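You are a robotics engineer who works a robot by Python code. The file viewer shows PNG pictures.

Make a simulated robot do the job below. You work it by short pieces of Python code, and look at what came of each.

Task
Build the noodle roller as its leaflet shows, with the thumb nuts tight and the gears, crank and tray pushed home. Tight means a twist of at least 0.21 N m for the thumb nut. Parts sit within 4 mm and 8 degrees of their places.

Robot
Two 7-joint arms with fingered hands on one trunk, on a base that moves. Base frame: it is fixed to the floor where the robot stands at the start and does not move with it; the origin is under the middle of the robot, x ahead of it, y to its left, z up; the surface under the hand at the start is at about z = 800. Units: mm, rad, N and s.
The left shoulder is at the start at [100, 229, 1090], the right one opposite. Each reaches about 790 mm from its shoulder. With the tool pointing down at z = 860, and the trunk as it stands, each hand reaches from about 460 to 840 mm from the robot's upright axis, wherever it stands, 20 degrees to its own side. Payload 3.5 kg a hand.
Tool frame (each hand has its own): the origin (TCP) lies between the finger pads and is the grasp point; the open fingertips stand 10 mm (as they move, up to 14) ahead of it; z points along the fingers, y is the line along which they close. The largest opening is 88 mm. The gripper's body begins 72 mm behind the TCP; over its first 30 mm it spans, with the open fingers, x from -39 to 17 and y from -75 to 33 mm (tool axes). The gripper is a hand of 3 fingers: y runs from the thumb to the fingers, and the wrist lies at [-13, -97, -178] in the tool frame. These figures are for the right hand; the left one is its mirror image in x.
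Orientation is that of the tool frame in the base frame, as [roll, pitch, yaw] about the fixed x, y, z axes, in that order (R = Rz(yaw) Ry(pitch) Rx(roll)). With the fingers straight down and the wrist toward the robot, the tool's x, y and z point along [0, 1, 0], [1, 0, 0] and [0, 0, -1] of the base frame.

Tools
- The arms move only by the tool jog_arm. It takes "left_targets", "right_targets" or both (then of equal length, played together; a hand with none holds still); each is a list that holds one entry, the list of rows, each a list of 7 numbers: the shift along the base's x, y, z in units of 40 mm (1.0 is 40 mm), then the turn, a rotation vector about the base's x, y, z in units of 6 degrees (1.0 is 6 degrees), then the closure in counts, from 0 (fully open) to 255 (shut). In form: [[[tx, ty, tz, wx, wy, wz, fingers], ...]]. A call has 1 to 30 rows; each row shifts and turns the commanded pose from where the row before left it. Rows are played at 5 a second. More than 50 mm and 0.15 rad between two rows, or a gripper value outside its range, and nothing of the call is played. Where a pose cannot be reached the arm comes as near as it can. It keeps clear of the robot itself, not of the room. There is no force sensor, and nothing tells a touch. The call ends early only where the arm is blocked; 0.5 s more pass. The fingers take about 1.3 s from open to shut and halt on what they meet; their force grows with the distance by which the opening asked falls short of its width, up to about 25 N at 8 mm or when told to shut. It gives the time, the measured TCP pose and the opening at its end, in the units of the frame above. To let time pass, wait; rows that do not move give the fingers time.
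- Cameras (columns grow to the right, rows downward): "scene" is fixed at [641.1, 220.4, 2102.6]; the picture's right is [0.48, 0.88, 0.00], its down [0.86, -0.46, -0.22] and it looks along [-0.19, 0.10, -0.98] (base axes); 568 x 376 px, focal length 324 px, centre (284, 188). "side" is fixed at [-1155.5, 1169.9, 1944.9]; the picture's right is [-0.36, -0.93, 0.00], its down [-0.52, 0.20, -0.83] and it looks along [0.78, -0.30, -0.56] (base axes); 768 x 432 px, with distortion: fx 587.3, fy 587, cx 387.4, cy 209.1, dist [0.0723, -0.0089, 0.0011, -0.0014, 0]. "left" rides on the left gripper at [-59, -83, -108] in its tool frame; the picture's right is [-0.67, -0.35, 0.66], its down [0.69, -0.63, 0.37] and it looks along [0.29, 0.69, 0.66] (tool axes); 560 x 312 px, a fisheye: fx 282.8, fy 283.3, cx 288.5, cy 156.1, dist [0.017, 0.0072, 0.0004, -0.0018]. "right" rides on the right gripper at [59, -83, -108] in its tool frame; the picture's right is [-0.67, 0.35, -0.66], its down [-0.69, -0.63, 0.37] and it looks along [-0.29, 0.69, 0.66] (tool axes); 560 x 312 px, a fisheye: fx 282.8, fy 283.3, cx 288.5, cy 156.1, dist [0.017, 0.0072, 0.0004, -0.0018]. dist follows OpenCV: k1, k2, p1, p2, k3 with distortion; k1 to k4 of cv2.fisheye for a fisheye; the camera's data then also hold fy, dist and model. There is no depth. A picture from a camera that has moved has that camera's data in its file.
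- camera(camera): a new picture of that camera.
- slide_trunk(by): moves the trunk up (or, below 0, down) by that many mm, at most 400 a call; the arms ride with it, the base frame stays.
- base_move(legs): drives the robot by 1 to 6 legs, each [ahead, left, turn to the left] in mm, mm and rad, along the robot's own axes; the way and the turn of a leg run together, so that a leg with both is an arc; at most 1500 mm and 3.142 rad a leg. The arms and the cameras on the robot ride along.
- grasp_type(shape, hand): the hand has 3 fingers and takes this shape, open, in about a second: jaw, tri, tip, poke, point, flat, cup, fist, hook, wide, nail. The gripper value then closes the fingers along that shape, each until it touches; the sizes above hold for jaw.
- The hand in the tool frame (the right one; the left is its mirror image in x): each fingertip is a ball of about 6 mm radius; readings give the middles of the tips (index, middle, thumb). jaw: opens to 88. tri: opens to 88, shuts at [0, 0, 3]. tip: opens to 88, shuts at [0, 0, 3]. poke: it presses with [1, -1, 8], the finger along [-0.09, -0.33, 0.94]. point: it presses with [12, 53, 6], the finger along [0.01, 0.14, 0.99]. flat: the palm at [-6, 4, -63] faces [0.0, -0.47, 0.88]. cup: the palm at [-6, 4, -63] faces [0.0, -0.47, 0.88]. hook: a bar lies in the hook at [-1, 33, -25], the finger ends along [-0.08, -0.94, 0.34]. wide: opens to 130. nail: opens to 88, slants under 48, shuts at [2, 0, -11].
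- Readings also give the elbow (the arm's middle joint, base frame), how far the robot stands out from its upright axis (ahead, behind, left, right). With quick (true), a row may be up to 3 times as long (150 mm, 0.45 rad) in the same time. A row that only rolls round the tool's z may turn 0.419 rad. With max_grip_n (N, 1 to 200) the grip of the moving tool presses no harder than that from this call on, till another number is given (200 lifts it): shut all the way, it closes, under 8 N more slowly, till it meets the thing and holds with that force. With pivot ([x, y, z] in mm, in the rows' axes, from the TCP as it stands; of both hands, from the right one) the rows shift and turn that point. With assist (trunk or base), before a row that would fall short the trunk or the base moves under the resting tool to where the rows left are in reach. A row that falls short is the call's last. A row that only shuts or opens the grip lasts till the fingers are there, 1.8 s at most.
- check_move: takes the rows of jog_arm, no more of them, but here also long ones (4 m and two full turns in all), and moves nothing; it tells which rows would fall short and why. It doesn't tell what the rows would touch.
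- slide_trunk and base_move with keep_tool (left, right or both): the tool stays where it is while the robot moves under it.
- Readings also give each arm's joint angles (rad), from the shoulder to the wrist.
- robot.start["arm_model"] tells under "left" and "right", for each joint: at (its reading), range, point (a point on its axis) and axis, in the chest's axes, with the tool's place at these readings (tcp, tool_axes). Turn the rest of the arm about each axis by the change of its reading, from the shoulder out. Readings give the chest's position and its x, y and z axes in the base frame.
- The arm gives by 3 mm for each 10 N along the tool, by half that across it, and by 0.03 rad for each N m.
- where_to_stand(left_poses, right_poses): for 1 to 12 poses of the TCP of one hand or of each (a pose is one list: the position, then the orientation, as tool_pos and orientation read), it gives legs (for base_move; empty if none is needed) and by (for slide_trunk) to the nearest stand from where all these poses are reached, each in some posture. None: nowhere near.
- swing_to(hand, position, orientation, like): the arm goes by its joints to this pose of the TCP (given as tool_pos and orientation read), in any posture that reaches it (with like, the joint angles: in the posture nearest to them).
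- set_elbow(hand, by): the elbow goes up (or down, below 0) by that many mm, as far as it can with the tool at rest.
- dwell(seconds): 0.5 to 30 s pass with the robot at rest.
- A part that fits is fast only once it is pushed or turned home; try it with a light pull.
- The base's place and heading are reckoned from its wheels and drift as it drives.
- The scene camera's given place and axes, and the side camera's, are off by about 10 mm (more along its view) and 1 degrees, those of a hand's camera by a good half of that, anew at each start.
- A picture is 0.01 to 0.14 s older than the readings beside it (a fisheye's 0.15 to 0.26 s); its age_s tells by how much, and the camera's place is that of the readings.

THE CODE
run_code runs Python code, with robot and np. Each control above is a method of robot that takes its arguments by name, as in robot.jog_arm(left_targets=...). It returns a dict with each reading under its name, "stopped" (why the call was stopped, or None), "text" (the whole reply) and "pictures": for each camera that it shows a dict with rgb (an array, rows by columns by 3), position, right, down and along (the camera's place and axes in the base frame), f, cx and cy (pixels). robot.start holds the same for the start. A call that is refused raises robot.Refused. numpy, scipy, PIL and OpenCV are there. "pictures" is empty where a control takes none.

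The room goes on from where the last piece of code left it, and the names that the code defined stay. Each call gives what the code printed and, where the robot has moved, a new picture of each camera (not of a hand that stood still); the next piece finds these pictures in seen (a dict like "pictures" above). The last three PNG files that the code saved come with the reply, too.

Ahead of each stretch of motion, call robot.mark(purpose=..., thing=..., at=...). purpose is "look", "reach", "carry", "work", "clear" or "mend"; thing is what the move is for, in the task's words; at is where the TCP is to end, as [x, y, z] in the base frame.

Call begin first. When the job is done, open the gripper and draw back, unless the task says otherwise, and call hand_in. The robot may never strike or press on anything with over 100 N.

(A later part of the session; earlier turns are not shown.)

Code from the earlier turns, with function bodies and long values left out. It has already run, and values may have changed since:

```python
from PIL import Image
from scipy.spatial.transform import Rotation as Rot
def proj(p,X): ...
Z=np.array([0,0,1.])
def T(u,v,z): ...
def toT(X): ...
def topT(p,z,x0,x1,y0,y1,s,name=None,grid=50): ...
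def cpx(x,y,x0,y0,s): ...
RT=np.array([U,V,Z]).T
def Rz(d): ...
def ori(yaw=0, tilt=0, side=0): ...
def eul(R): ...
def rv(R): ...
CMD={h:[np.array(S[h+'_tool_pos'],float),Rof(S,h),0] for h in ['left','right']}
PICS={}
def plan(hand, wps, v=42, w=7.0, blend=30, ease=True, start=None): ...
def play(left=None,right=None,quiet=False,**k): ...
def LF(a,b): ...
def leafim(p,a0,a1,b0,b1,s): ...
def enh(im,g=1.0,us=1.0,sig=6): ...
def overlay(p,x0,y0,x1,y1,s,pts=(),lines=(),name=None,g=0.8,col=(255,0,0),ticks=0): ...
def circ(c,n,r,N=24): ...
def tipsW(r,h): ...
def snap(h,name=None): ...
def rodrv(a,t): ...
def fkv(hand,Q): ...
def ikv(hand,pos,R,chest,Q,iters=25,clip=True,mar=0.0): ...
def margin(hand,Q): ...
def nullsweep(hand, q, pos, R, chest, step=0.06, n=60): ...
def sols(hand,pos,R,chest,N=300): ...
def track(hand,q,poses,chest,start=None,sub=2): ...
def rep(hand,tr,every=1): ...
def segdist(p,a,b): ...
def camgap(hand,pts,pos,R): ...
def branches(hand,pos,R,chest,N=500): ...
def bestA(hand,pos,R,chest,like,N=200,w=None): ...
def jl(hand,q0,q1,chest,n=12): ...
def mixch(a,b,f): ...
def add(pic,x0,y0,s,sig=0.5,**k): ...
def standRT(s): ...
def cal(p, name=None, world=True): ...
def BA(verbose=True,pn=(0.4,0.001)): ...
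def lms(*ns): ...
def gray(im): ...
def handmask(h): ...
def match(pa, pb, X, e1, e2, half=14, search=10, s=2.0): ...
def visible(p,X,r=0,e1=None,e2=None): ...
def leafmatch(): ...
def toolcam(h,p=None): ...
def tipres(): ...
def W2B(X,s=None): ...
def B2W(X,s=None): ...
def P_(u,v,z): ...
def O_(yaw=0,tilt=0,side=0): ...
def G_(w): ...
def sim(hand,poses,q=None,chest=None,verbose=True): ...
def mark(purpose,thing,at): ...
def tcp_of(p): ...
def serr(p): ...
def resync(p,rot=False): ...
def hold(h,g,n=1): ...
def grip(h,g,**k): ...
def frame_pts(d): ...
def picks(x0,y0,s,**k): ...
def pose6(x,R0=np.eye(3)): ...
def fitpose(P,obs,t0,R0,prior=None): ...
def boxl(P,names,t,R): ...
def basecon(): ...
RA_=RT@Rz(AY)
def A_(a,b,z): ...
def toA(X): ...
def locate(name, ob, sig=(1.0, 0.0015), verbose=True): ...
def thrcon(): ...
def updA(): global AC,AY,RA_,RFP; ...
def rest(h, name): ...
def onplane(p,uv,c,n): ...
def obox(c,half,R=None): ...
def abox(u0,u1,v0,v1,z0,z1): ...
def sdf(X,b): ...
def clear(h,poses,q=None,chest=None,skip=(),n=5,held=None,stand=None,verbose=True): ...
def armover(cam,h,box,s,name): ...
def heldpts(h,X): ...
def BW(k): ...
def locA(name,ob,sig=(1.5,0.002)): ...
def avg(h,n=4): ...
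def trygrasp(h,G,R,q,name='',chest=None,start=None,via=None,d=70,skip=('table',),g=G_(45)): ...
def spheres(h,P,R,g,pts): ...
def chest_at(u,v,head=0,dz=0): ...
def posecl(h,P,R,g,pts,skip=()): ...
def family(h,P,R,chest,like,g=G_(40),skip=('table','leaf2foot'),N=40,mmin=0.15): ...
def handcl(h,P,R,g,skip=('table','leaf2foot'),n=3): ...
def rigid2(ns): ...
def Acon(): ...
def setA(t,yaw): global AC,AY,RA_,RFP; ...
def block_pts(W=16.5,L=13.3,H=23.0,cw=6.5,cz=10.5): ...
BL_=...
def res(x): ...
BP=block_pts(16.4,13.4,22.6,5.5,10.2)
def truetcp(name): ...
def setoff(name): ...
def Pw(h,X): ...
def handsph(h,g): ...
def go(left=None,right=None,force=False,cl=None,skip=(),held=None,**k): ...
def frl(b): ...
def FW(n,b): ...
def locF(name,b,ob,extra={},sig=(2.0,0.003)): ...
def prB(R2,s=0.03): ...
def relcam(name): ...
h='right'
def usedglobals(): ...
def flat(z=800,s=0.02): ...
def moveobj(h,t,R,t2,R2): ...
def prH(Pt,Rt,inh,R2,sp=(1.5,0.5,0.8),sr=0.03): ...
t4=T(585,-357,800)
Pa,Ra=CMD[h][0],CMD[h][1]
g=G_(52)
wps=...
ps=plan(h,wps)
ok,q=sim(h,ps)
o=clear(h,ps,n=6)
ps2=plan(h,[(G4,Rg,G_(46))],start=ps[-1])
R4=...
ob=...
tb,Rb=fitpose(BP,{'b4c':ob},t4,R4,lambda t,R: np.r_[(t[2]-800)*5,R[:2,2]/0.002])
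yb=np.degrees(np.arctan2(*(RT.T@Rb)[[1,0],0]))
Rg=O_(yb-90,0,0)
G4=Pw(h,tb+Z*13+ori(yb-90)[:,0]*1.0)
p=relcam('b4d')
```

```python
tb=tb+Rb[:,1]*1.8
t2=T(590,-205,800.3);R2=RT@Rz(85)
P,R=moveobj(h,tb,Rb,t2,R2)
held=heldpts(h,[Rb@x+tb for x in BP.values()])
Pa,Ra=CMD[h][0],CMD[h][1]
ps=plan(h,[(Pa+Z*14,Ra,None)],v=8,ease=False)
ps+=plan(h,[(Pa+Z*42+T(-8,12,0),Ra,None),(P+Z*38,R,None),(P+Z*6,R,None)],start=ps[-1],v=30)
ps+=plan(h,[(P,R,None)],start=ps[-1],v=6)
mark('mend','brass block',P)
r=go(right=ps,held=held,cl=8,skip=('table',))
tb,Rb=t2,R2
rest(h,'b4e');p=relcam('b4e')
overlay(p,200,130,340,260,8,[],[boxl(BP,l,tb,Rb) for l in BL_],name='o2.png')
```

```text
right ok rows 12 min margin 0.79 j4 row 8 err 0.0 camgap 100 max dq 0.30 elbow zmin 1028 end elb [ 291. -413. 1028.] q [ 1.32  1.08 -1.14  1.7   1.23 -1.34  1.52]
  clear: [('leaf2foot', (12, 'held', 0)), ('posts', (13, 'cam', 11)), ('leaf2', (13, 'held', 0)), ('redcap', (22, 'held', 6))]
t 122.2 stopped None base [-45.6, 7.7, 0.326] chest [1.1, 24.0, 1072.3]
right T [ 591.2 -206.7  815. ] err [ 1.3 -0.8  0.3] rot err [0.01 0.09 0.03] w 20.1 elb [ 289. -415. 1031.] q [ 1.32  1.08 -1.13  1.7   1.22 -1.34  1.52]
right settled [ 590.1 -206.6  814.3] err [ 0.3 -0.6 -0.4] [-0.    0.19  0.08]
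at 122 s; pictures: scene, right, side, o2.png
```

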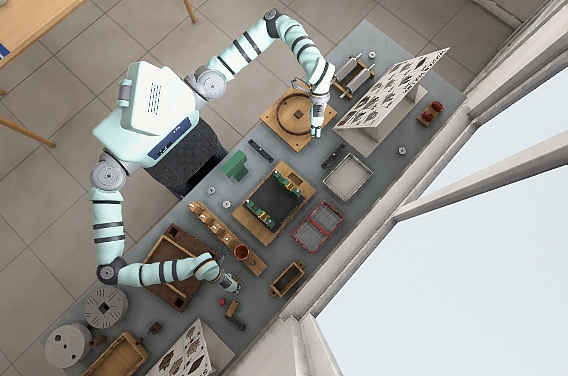

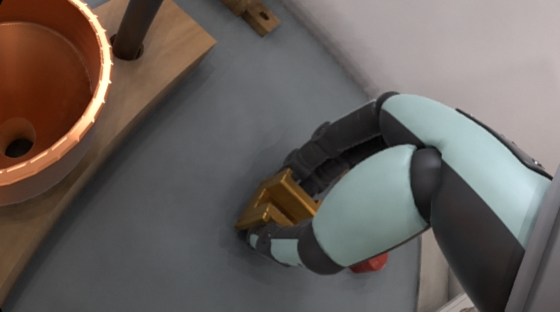

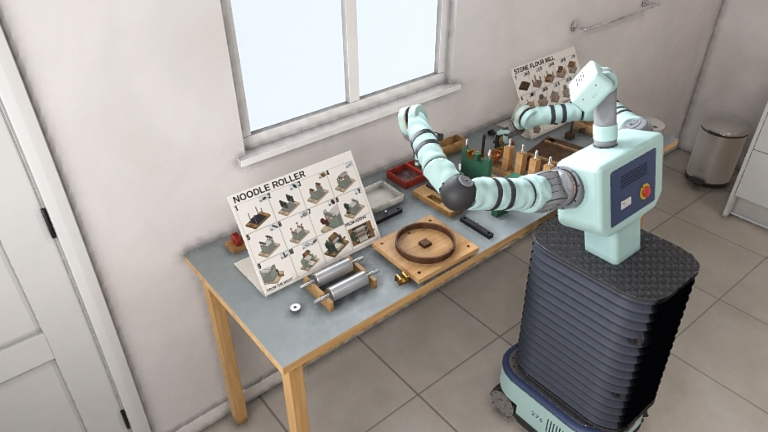

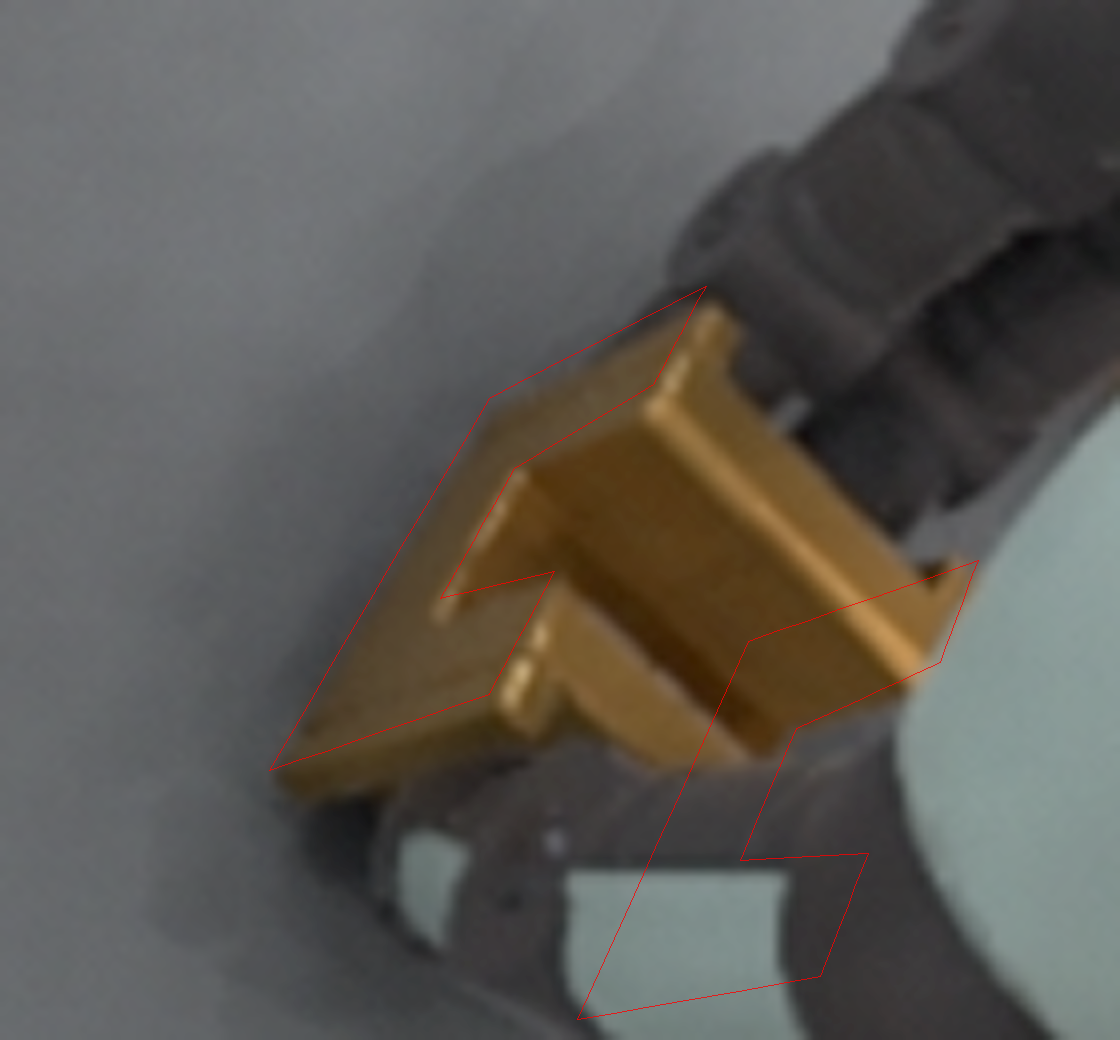

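```python
g=G_(48)
mark('mend','brass block',Pw(h,tb+Z*9))
grip(h,g)
Pa,Ra=CMD[h][0],CMD[h][1]
Rg=O_(85,4,0);G4=Pw(h,tb*[1,1,0]+Z*809)
ps=plan(h,[(Pa+Z*27,Ra,g),(G4+Z*42,Rg,g)],blend=8,w=8)
r=go(right=ps,cl=8,skip=('table',))
rest(h,'b4f');p=relcam('b4f')
c=proj(p,[tb+Z*11])[0].astype(int);print(c-55)
overlay(p,c[0]-55,c[1]-55,c[0]+55,c[1]+55,10,[],[boxl(BP,l,tb,Rb) for l in BL_],name='o2.png')
```

```text
t 124.2 stopped None base [-45.6, 7.7, 0.326] chest [0.8, 23.8, 1072.3]
right T [ 590.4 -206.5  814.5] err [ 0.4 -0.6 -0.2] rot err [0.01 0.09 0.03] w 49.7 elb [ 289. -415. 1031.] q [ 1.31  1.09 -1.13  1.7   1.22 -1.34  1.52]
[[5.0, 30.5, 2.9], [-8.0, 29.7, 2.6], [0.3, -30.6, 3.0]]
right ok rows 13 min margin 0.41 j5 row 12 err 0.0 camgap 79 max dq 0.26 elbow zmin 1017 end elb [ 311. -382. 1018.] q [ 1.32  0.94 -0.86  1.05  2.45 -1.6  -0.75]
  clear: [('posts', (23, 'cam', 0)), ('millbase', (26, 'thumb', 0)), ('crank', (26, 'fing', 0)), ('postpins', (29, 'cam', 0))]
t 127.3 stopped None base [-45.6, 7.7, 0.326] chest [1.3, 25.3, 1068.6]
right T [ 589.5 -205.7  851.9] err [ 1.4  0.9 -0.5] rot err [ 0.23  0.1  -0.06] w 48.8 elb [ 309. -382. 1016.] q [ 1.32  0.95 -0.84  1.07  2.45 -1.6  -0.73]
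right settled [ 589.7 -205.5  851.5] err [ 1.8  1.4 -0.9] [ 0.22  0.02 -0.12]
[182 171]
at 127 s; pictures: scene, right, side, o2.png
```

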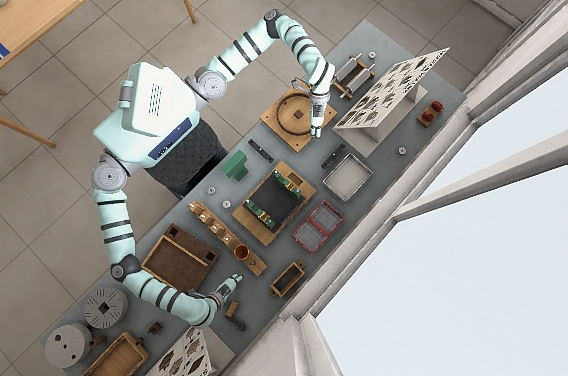

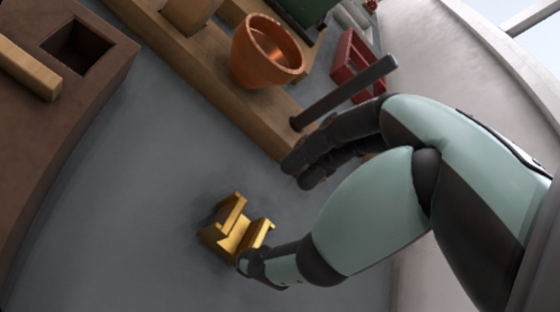

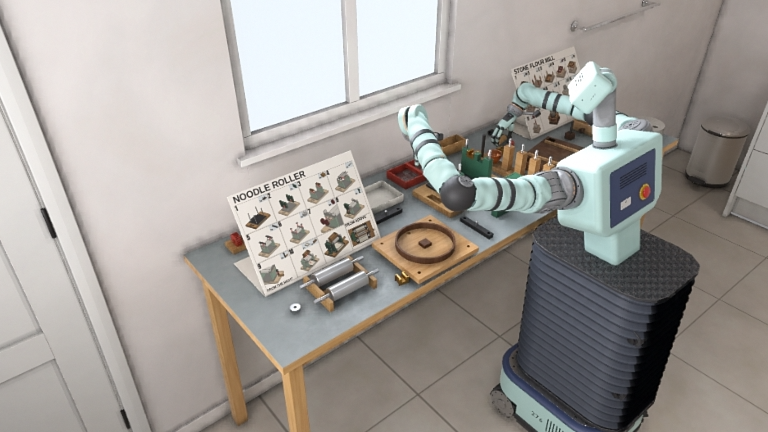

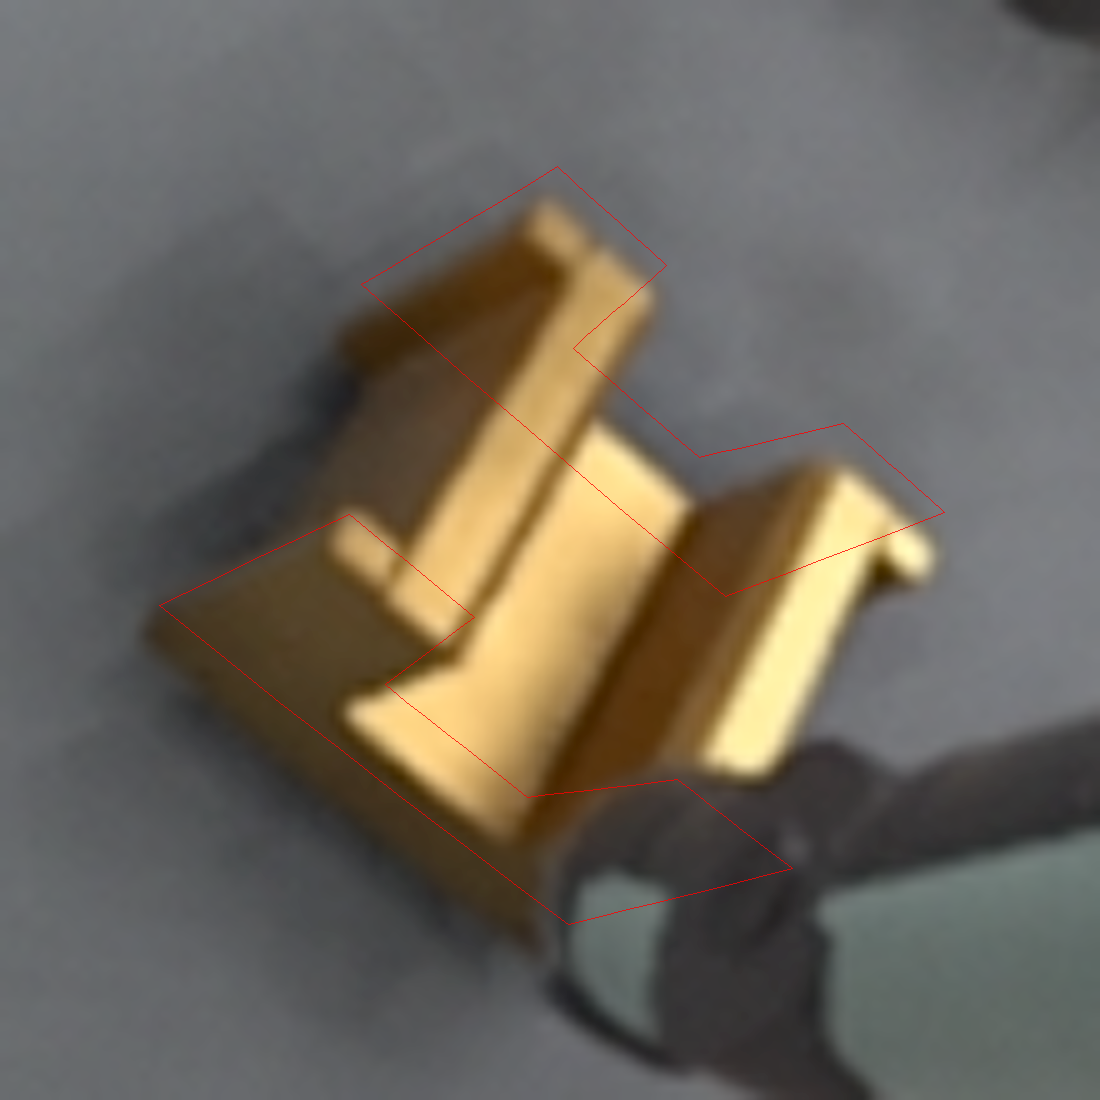

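```python
ob=picks(182,171,10,tBL=(548,198),bBL=(335,335),ctBL=(660,300),ctBR=(830,455),tBR=(940,552),tFL=(325,542),bFL=(135,632),ctFL=(450,650),bFR=(540,958))
tb,Rb=fitpose(BP,{'b4f':ob},tb,Rb,lambda t,R: np.r_[(t[2]-800)*5,R[:2,2]/0.002])
yb=np.degrees(np.arctan2(*(RT.T@Rb)[[1,0],0]));print(yb)
for k,uv in dict(cFL=(340,712),cFR=(515,845),cBR=(697,503)).items():
    sx=-13.0 if k[1]=='F' else 13.0
    print(k,(Rb.T@(onplane(cal('b4f'),cpx(*uv,182,171,10),tb+Rb[:,0]*sx,Rb[:,0]).ravel()-tb)).round(1))
Rg=O_(yb,4,0);G4=Pw(h,tb+Z*8.3+Rb[:,0]*1.2+Rb[:,1]*0.5)
mark('mend','brass block',G4)
r=go(right=plan(h,[(G4+Z*18,Rg,G_(42)),(G4,Rg,G_(42))],v=14),cl=8,skip=('table',))
r=grip(h,255,max_grip_n=8)
rest(h,'b4g2');p=relcam('b4g2')
overlay(p,200,130,340,260,8,[],[boxl(BP,l,tb,Rb) for l in BL_],name='o2.png')
```

```text
rms 0.64 max 2.12 t [ 589.9 -207.5  800. ] sd [0.1 0.1 0.1] [0.06 0.06 0.35]
[[ 0.11  -0.994  0.   ]
 [ 0.994  0.11   0.   ]
 [-0.     0.     1.   ]]
83.697594218254
cFL [-13.    6.    8.1]
cFR [-13.  -7.   9.]
cBR [13.  -6.2 10.8]
right ok rows 5 min margin 0.42 j5 row 0 err 0.0 camgap 80 max dq 0.02 elbow zmin 994 end elb [ 308. -379.  994.] q [ 1.25  0.91 -0.84  1.03  2.39 -1.53 -0.81]
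  clear: [('redcap', (27, 'thumb', 4)), ('bowl', (34, 'fing', 1)), ('rack', (41, 'fing', 4)), ('crank', (42, 'thumb', 4))]
t 128.8 stopped None base [-45.6, 7.7, 0.326] chest [0.9, 23.6, 1067.6]
right T [ 587.8 -207.8  811.7] err [0.2 0.1 2. ] rot err [-0.18  0.08 -0.02] w 41.6 elb [ 310. -380.  999.] q [ 1.27  0.92 -0.87  1.04  2.41 -1.51 -0.81]
t 130.7 stopped None base [-45.6, 7.7, 0.326] chest [1.0, 23.3, 1067.5]
right T [ 590.  -208.2  810.8] err [ 2.5 -0.2  1.1] rot err [-0.35  0.04  0.04] w 18.2 elb [ 308. -383. 1001.] q [ 1.27  0.92 -0.88  1.04  2.41 -1.52 -0.8 ]
[[4.7, 11.4, 4.3], [-9.9, 12.3, 3.0], [-0.6, -24.7, 2.4]]
right settled [ 590.  -208.1  811.4] err [2.6 0.1 1.7] [-0.36  0.05 -0.05]
at 131 s; pictures: scene, right, side, o2.png
```

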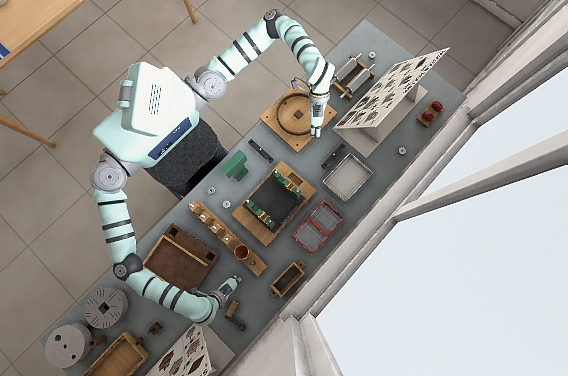

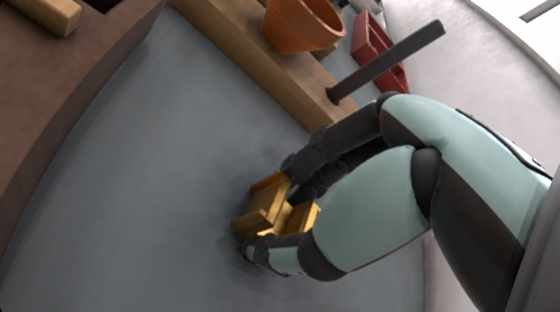

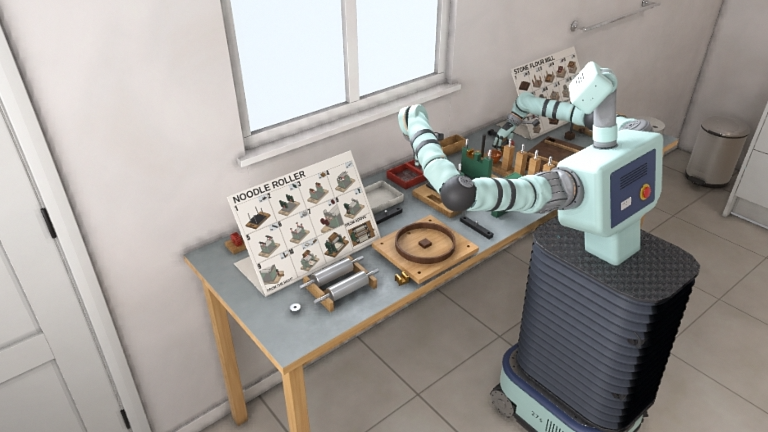

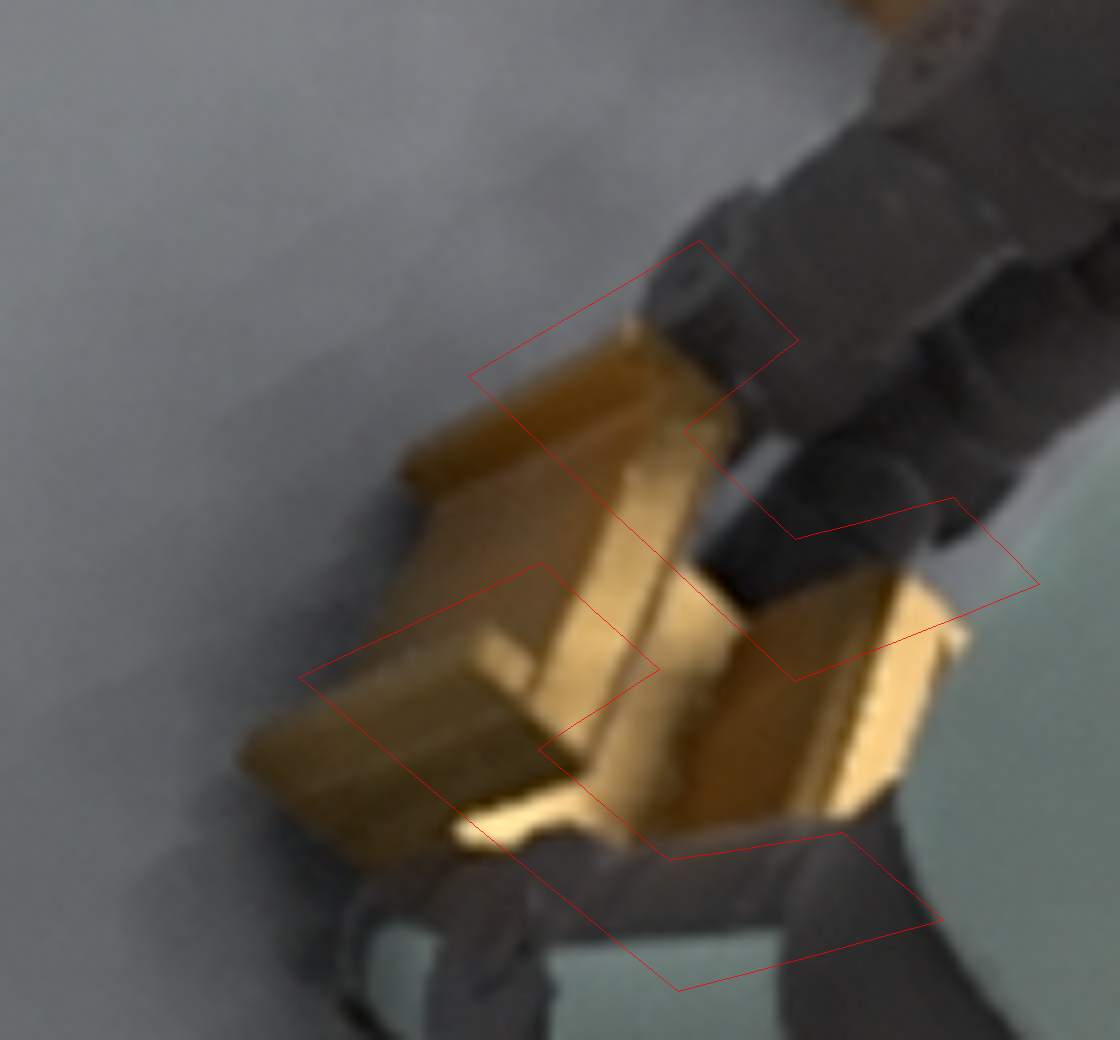

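```python
Pa,Ra=CMD[h][0],CMD[h][1]
mark('mend','brass block',Pa+Z*20)
r=play(right=[(Pa+Z*dz,Ra,255) for dz in (2.5,5,10,20)]);print(r['right_fingertips'])
rest(h,'b4k');p=relcam('b4k')
tb=tb+Z*19
overlay(p,200,130,340,260,8,[],[boxl(BP,l,tb,Rb) for l in BL_],name='o2.png')
```

```text
t 131.8 stopped None base [-45.6, 7.8, 0.326] chest [2.1, 25.2, 1069.2]
right T [ 588.7 -206.7  828.5] err [ 1.2  1.3 -1.2] rot err [-0.14 -0.1   0.04] w 17.3 elb [ 306. -386. 1007.] q [ 1.29  0.95 -0.87  1.08  2.42 -1.53 -0.77]
[[5.2, 12.3, 4.7], [-8.3, 11.4, 3.8], [0.0, -22.8, 3.2]]
right settled [ 588.4 -207.5  829.1] err [ 1.   0.6 -0.6] [-0.03  0.04  0.  ]
at 132 s; pictures: scene, right, side, o2.png
```

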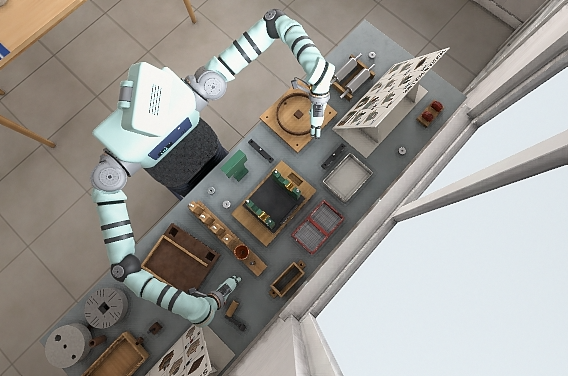

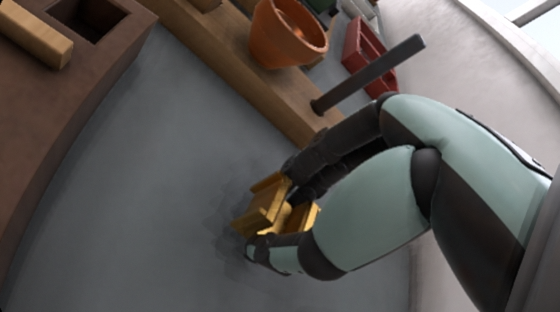

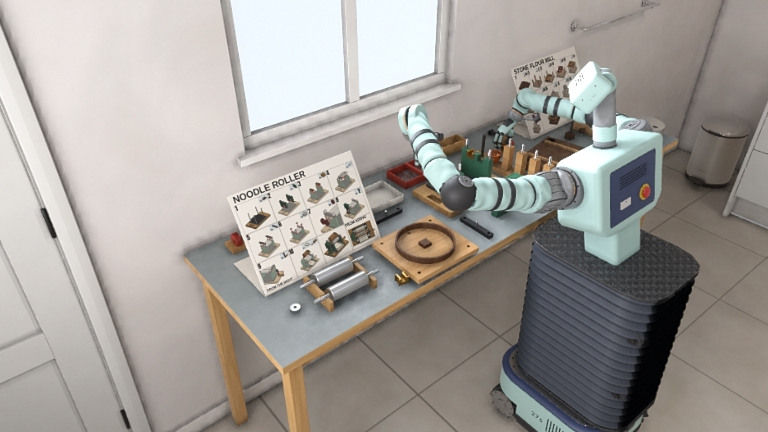

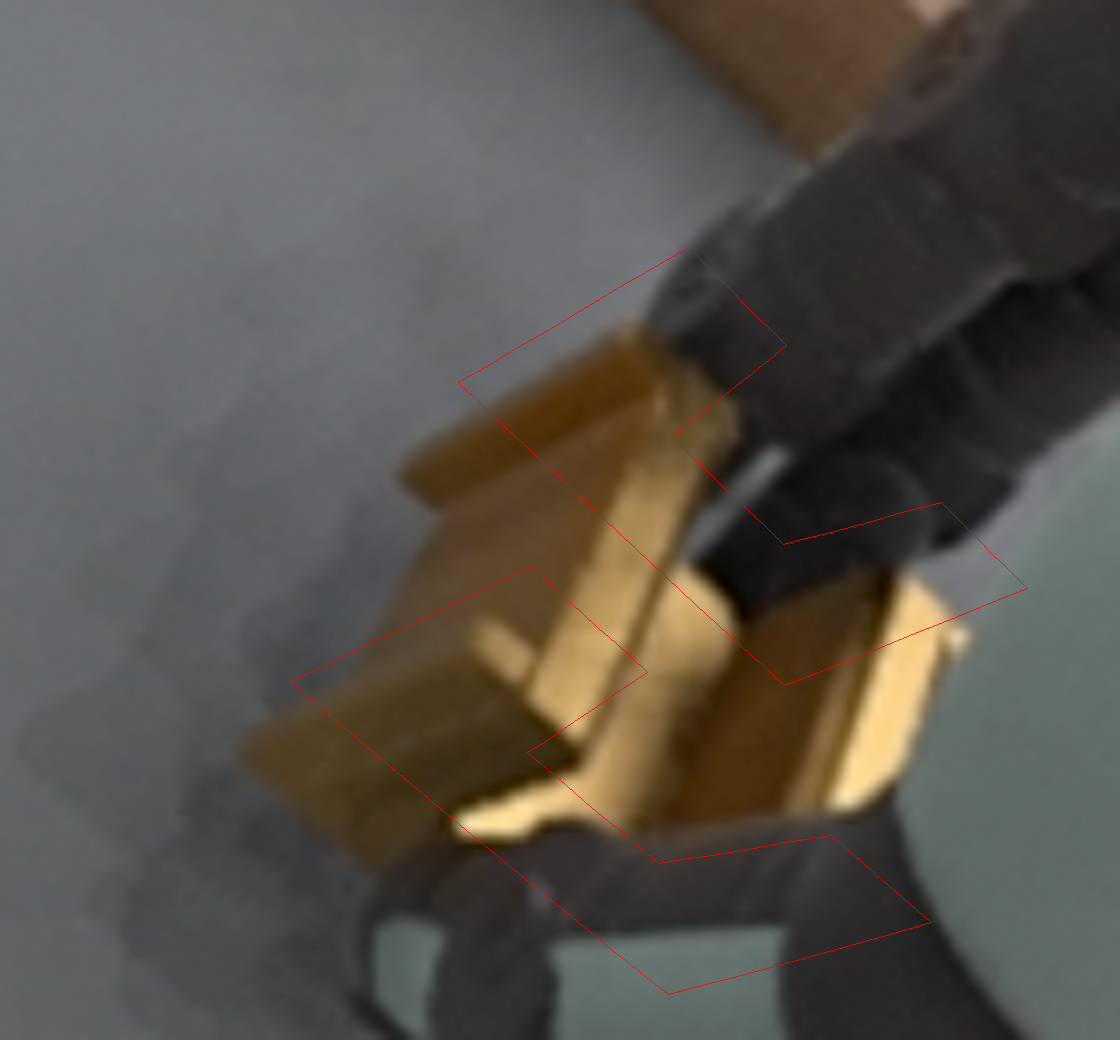

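```python
Pt,Rt=truetcp('b4k')
ob=picks(200,130,8,tBL=(630,320),bBL=(395,475),ctBL=(742,412),ctBR=(895,568),tBR=(972,635),tFL=(465,640),bFL=(235,755),ctFL=(578,752))
tb,Rb=fitpose(BP,{'b4k':ob},tb,Rb,prH(Pt,Rt,np.array([0,-6.5,10]),Rb))
print((Rt.T@(tb-Pt)).round(1))
t2=A_(-22.3,-75.5,938);R2=RA_@Rz(90)
P,R=moveobj(h,tb,Rb,t2,R2);print(eul(R) if 0 else '')
held=heldpts(h,[Rb@x+tb for x in BP.values()])
Pa,Ra=CMD[h][0],CMD[h][1]
wps=[(Pa+Z*120+T(-15,0,0),Ra,None),(Pw(h,T(520,-90,1005)),R,None),(P+Z*45,R,None),(P,R,None)]
ps=plan(h,wps,v=34)
mark('carry','brass block',P-Z*29)
r=go(right=ps,held=held,cl=8,skip=('table','frameR'))
inh=Rt.T@(tb-Pt)
tb,Rb=t2,R2
rest(h,'b4h');p=relcam('b4h')
bl=[boxl(BP,l,tb,Rb) for l in BL_]
overlay(p,130,60,370,312,5,[],frl(-74.5)+bl,name='o1.png')
```

```text
rms 1.03 max 2.95 t [ 589.6 -212.4  816.2] sd [0.3 0.3 0.4] [0.52 0.54 0.4 ]
[[ 0.111 -0.994 -0.014]
 [ 0.994  0.11   0.017]
 [-0.016 -0.016  1.   ]]
[-0.8 -6.9 11.6]

right ok rows 15 min margin 0.29 j5 row 4 err 0.0 camgap 77 max dq 0.07 elbow zmin 1015 end elb [ 356. -307. 1065.] q [ 1.62  0.75 -1.02  1.62  2.19 -1.3  -0.06]
  clear: [('rod-54-74', (14, 'held', 14)), ('crank', (38, 'held', 0)), ('millbase', (45, 'held', 1)), ('postpins', (45, 'held', 8))]
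t 135.8 stopped None base [-45.6, 7.8, 0.326] chest [0.9, 25.9, 1070.5]
right T [469.3  55.6 951.9] err [0.1 0.6 0.3] rot err [ 0.01  0.26 -0.11] w 17.3 elb [ 354. -309. 1067.] q [ 1.61  0.75 -1.01  1.63  2.18 -1.3  -0.05]
right settled [469.2  57.1 951.8] err [-0.   2.3  0.2] [ 0.02  0.19 -0.11]
at 136 s; pictures: scene, right, side, o1.png
```

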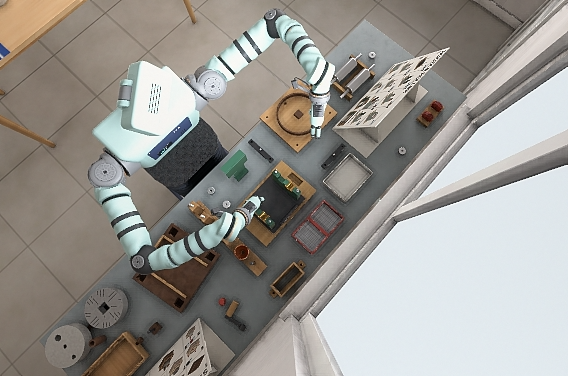

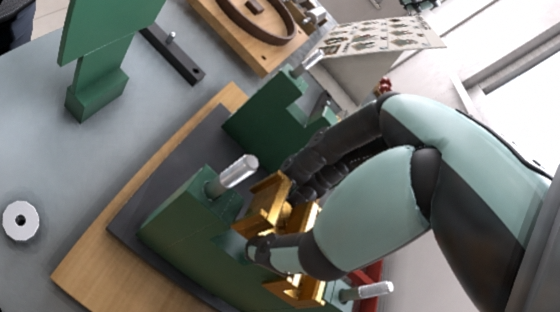

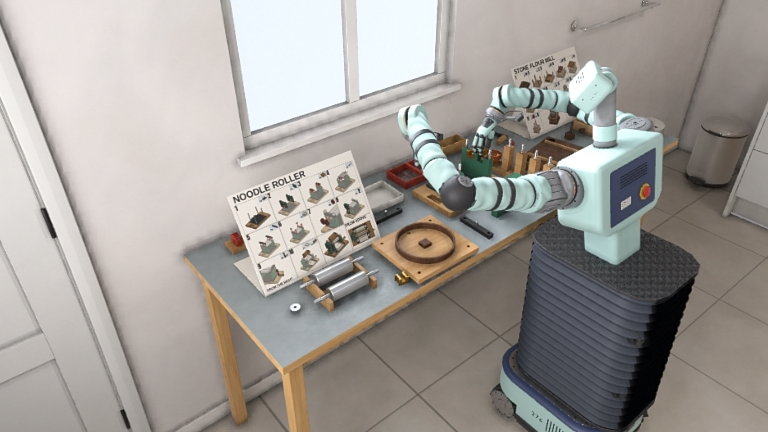

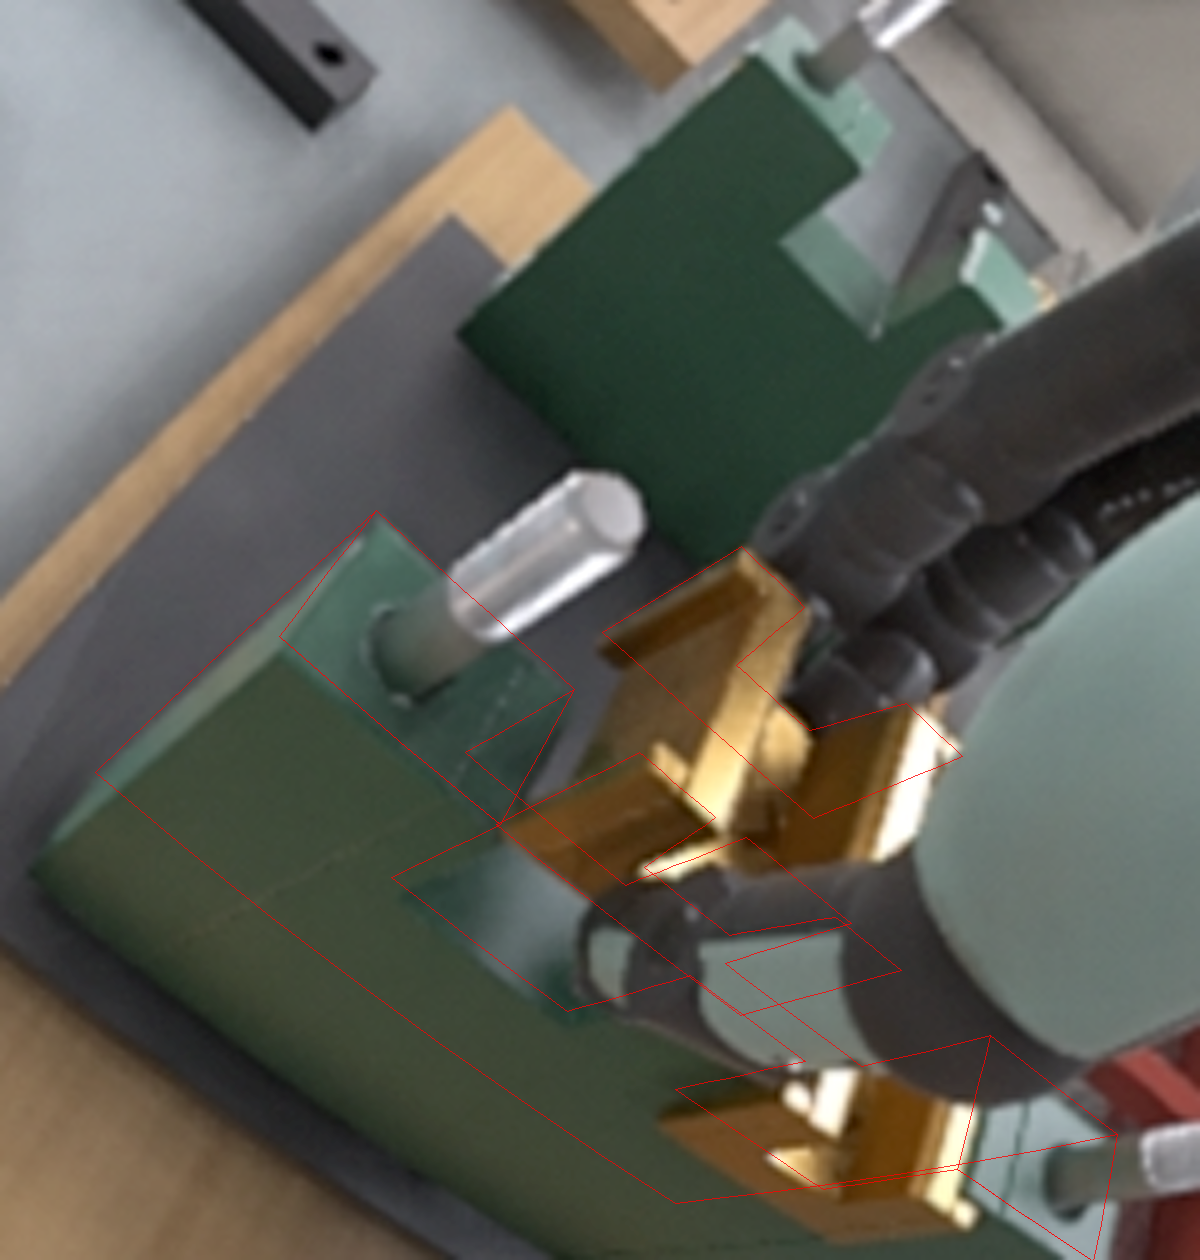

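```python
fR=picks(130,60,5,tFR=(380,515),tBR=(283,652),tiFR=(577,700),soBR=(400,900),siBR=(567,1027),bBR=(27,880),tFL=(1120,1140),hL=(1072,1187),hR=(405,655))
ex={tuple(FW(k,74.5)):v for k,v in picks(130,60,5,tBR=(750,55),tiBR=(865,172),soBR=(778,243),siBR=(875,338),mBR=(962,278),bBR=(458,335)).items()}
for e_ in (ex,{}):
    locF('b4h',-74.5,fR,e_,sig=(3,0.003))
    Pt,Rt=truetcp('b4h');print('true-cmd',toT(Pt-B2W(CMD[h][0])).round(1))
    ob=picks(130,60,5,tBL=(742,548),bBL=(597,650),tFL=(645,760),bFL=(500,830),ctFL=(718,835),ctBR=(910,705),ctBL=(812,608),tBR=(965,752))
    tb,Rb=fitpose(BP,{'b4h':ob},t2,R2,prH(Pt,Rt,np.array([0,-6.2,10.5]),R2))
    print(toA(tb).round(1),np.degrees(RA_.T@rv(Rb@R2.T)).round(1),(Rt.T@(tb-Pt)).round(1))
overlay(cal('b4h'),170,140,330,290,7,[],frl(-74.5)+[boxl(BP,l,tb,Rb) for l in BL_],name='o1.png')
```

```text
locate b4h [ 0.9  1.3 -2.7] [-0.1  -0.15  0.46] rms px 0.95
true-cmd [ 1.5  3.4 -2.3]
rms 0.92 max 3.04 t [471.5  52.2 937.4] sd [0.3 0.4 0.4] [0.54 0.52 0.39]
[[-0.026 -1.     0.001]
 [ 1.    -0.026 -0.008]
 [ 0.008  0.001  1.   ]]
[-22.7 -74.2 937.4] [0.5 0.  0.8] [-1.1 -7.1 11.2]
locate b4h [ 1.5  0.9 -2.7] [-0.12 -0.19  0.01] rms px 1.02
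true-cmd [ 1.3  3.6 -2.3]
rms 0.93 max 3.01 t [471.4  52.3 937.5] sd [0.3 0.4 0.4] [0.54 0.52 0.39]
[[-0.033 -0.999  0.001]
 [ 0.999 -0.033 -0.008]
 [ 0.008  0.001  1.   ]]
[-22.8 -74.1 937.5] [0.5 0.  1.2] [-1.1 -7.1 11.2]
at 136 s; pictures: o1.png
```

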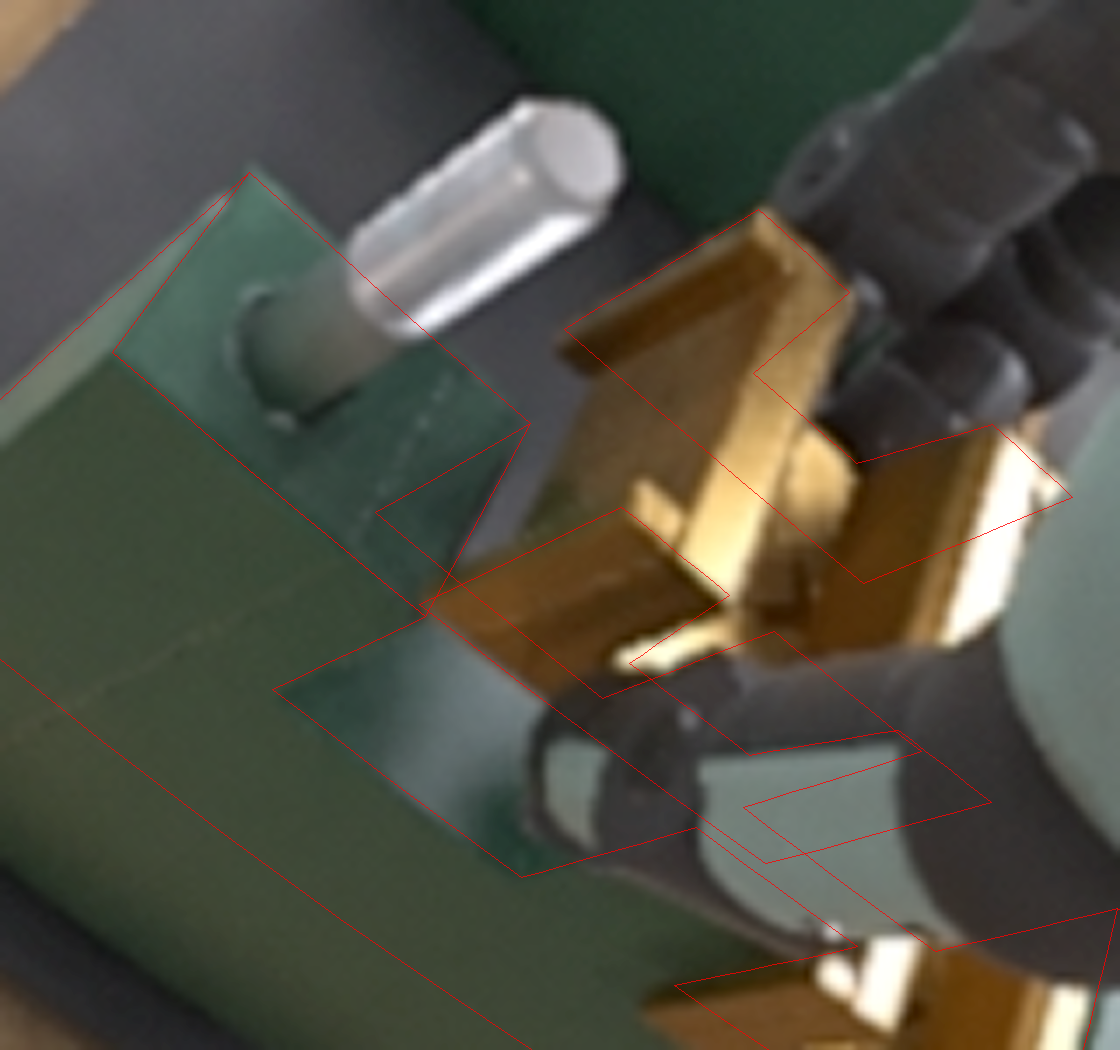

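```python
Rbh=Rot.from_rotvec(0.6*rv(Rb@R2.T)).as_matrix()@R2
P,R=moveobj(h,tb,Rbh,A_(-22.3,-74.5,933.5),R2)
mark('carry','brass block',P-Z*25.5)
ps=plan(h,[(P,R,None)],v=4,ease=False)+plan(h,[(P-Z*25.3,R,None)],v=6,start=[P,R,255])
r=go(right=ps,skip=('frameR',))
tb=A_(-22.3,-74.5,908.2);Rb=R2
rest(h,'b4j');relcam('b4j')
overlay(cal('b4j'),170,120,360,312,6,[],[],name='o1.png')
```

```text
right ok rows 8 min margin 0.69 j5 row 0 err 0.0 camgap 98 max dq 0.01 elbow zmin 1047 end elb [ 353. -308. 1047.] q [ 1.55  0.73 -1.03  1.63  2.12 -1.26 -0.08]
  clear: [('rod-54-74', (15, 'fing', 0)), ('rod54-74', (52, 'palm', 7)), ('postpins', (78, 'wrist', 7)), ('wood', (80, 'thumb', 7))]
t 137.7 stopped None base [-45.6, 7.8, 0.326] chest [0.8, 26.0, 1070.5]
right T [470.4  54.9 922. ] err [ 0.7  0.3 -0.3] rot err [-0.05  0.05  0.09] w 17.8 elb [ 353. -309. 1047.] q [ 1.56  0.74 -1.03  1.64  2.11 -1.26 -0.07]
right settled [469.5  54.8 921.9] err [-0.2  0.4 -0.4] [-0.15 -0.1   0.11]
at 138 s; pictures: scene, right, side, o1.png
```

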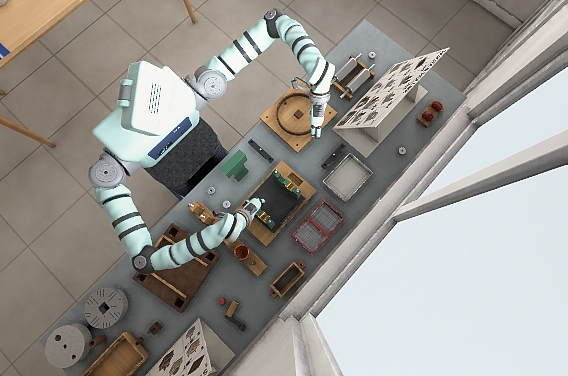

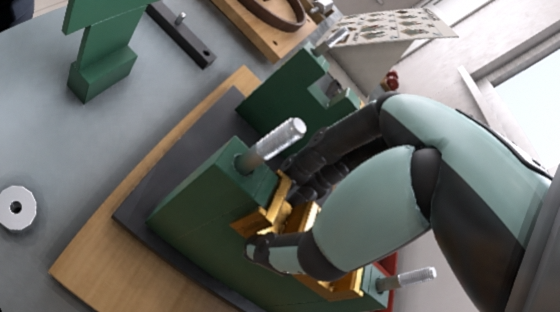

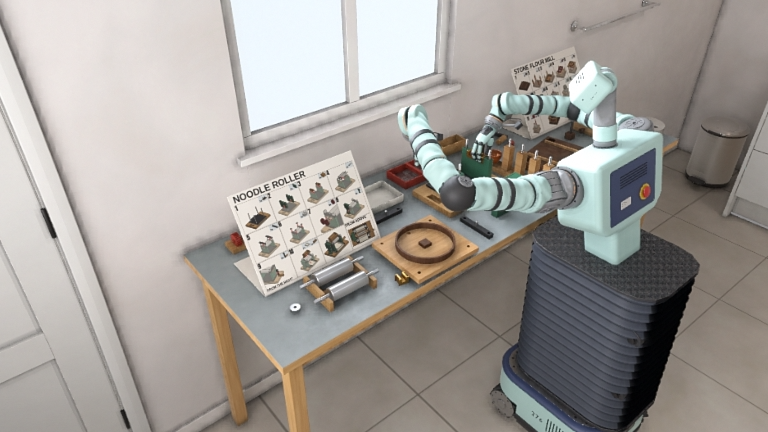

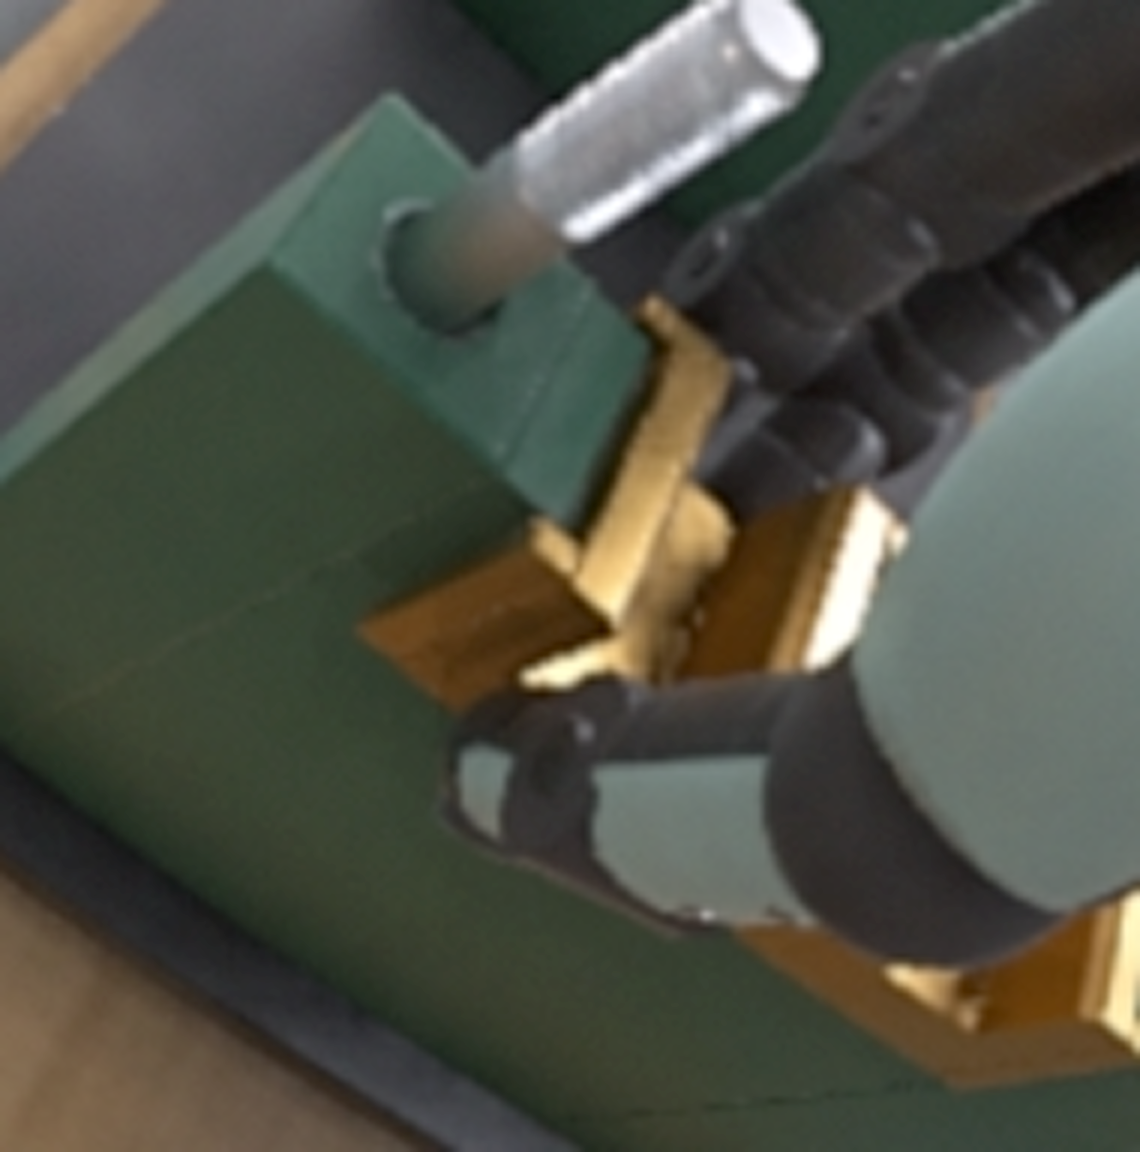

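```python
for nm in ('leafA','leafB'):
    p=PICS[nm];print(nm,p['cam'],np.round(toT(p['position'])),p['rgb'].shape)
Image.fromarray(enh(leafim(PICS['leafA'],0,1,0,1,3.2),1,0.8)).save('a.png')
Image.fromarray(enh(leafim(PICS['leafB'],0,1,0,1,3.2),1,0.8)).save('b.png')
topT(cal(PICS['sc3']),810,180,820,-250,1080,1.15,name='c.png',grid=100)
```

```text
leafA left [ 332.  835. 1066.] (312, 560, 3)
leafB left [ 340.  640. 1066.] (312, 560, 3)
at 138 s; pictures: a.png, b.png, c.png
```

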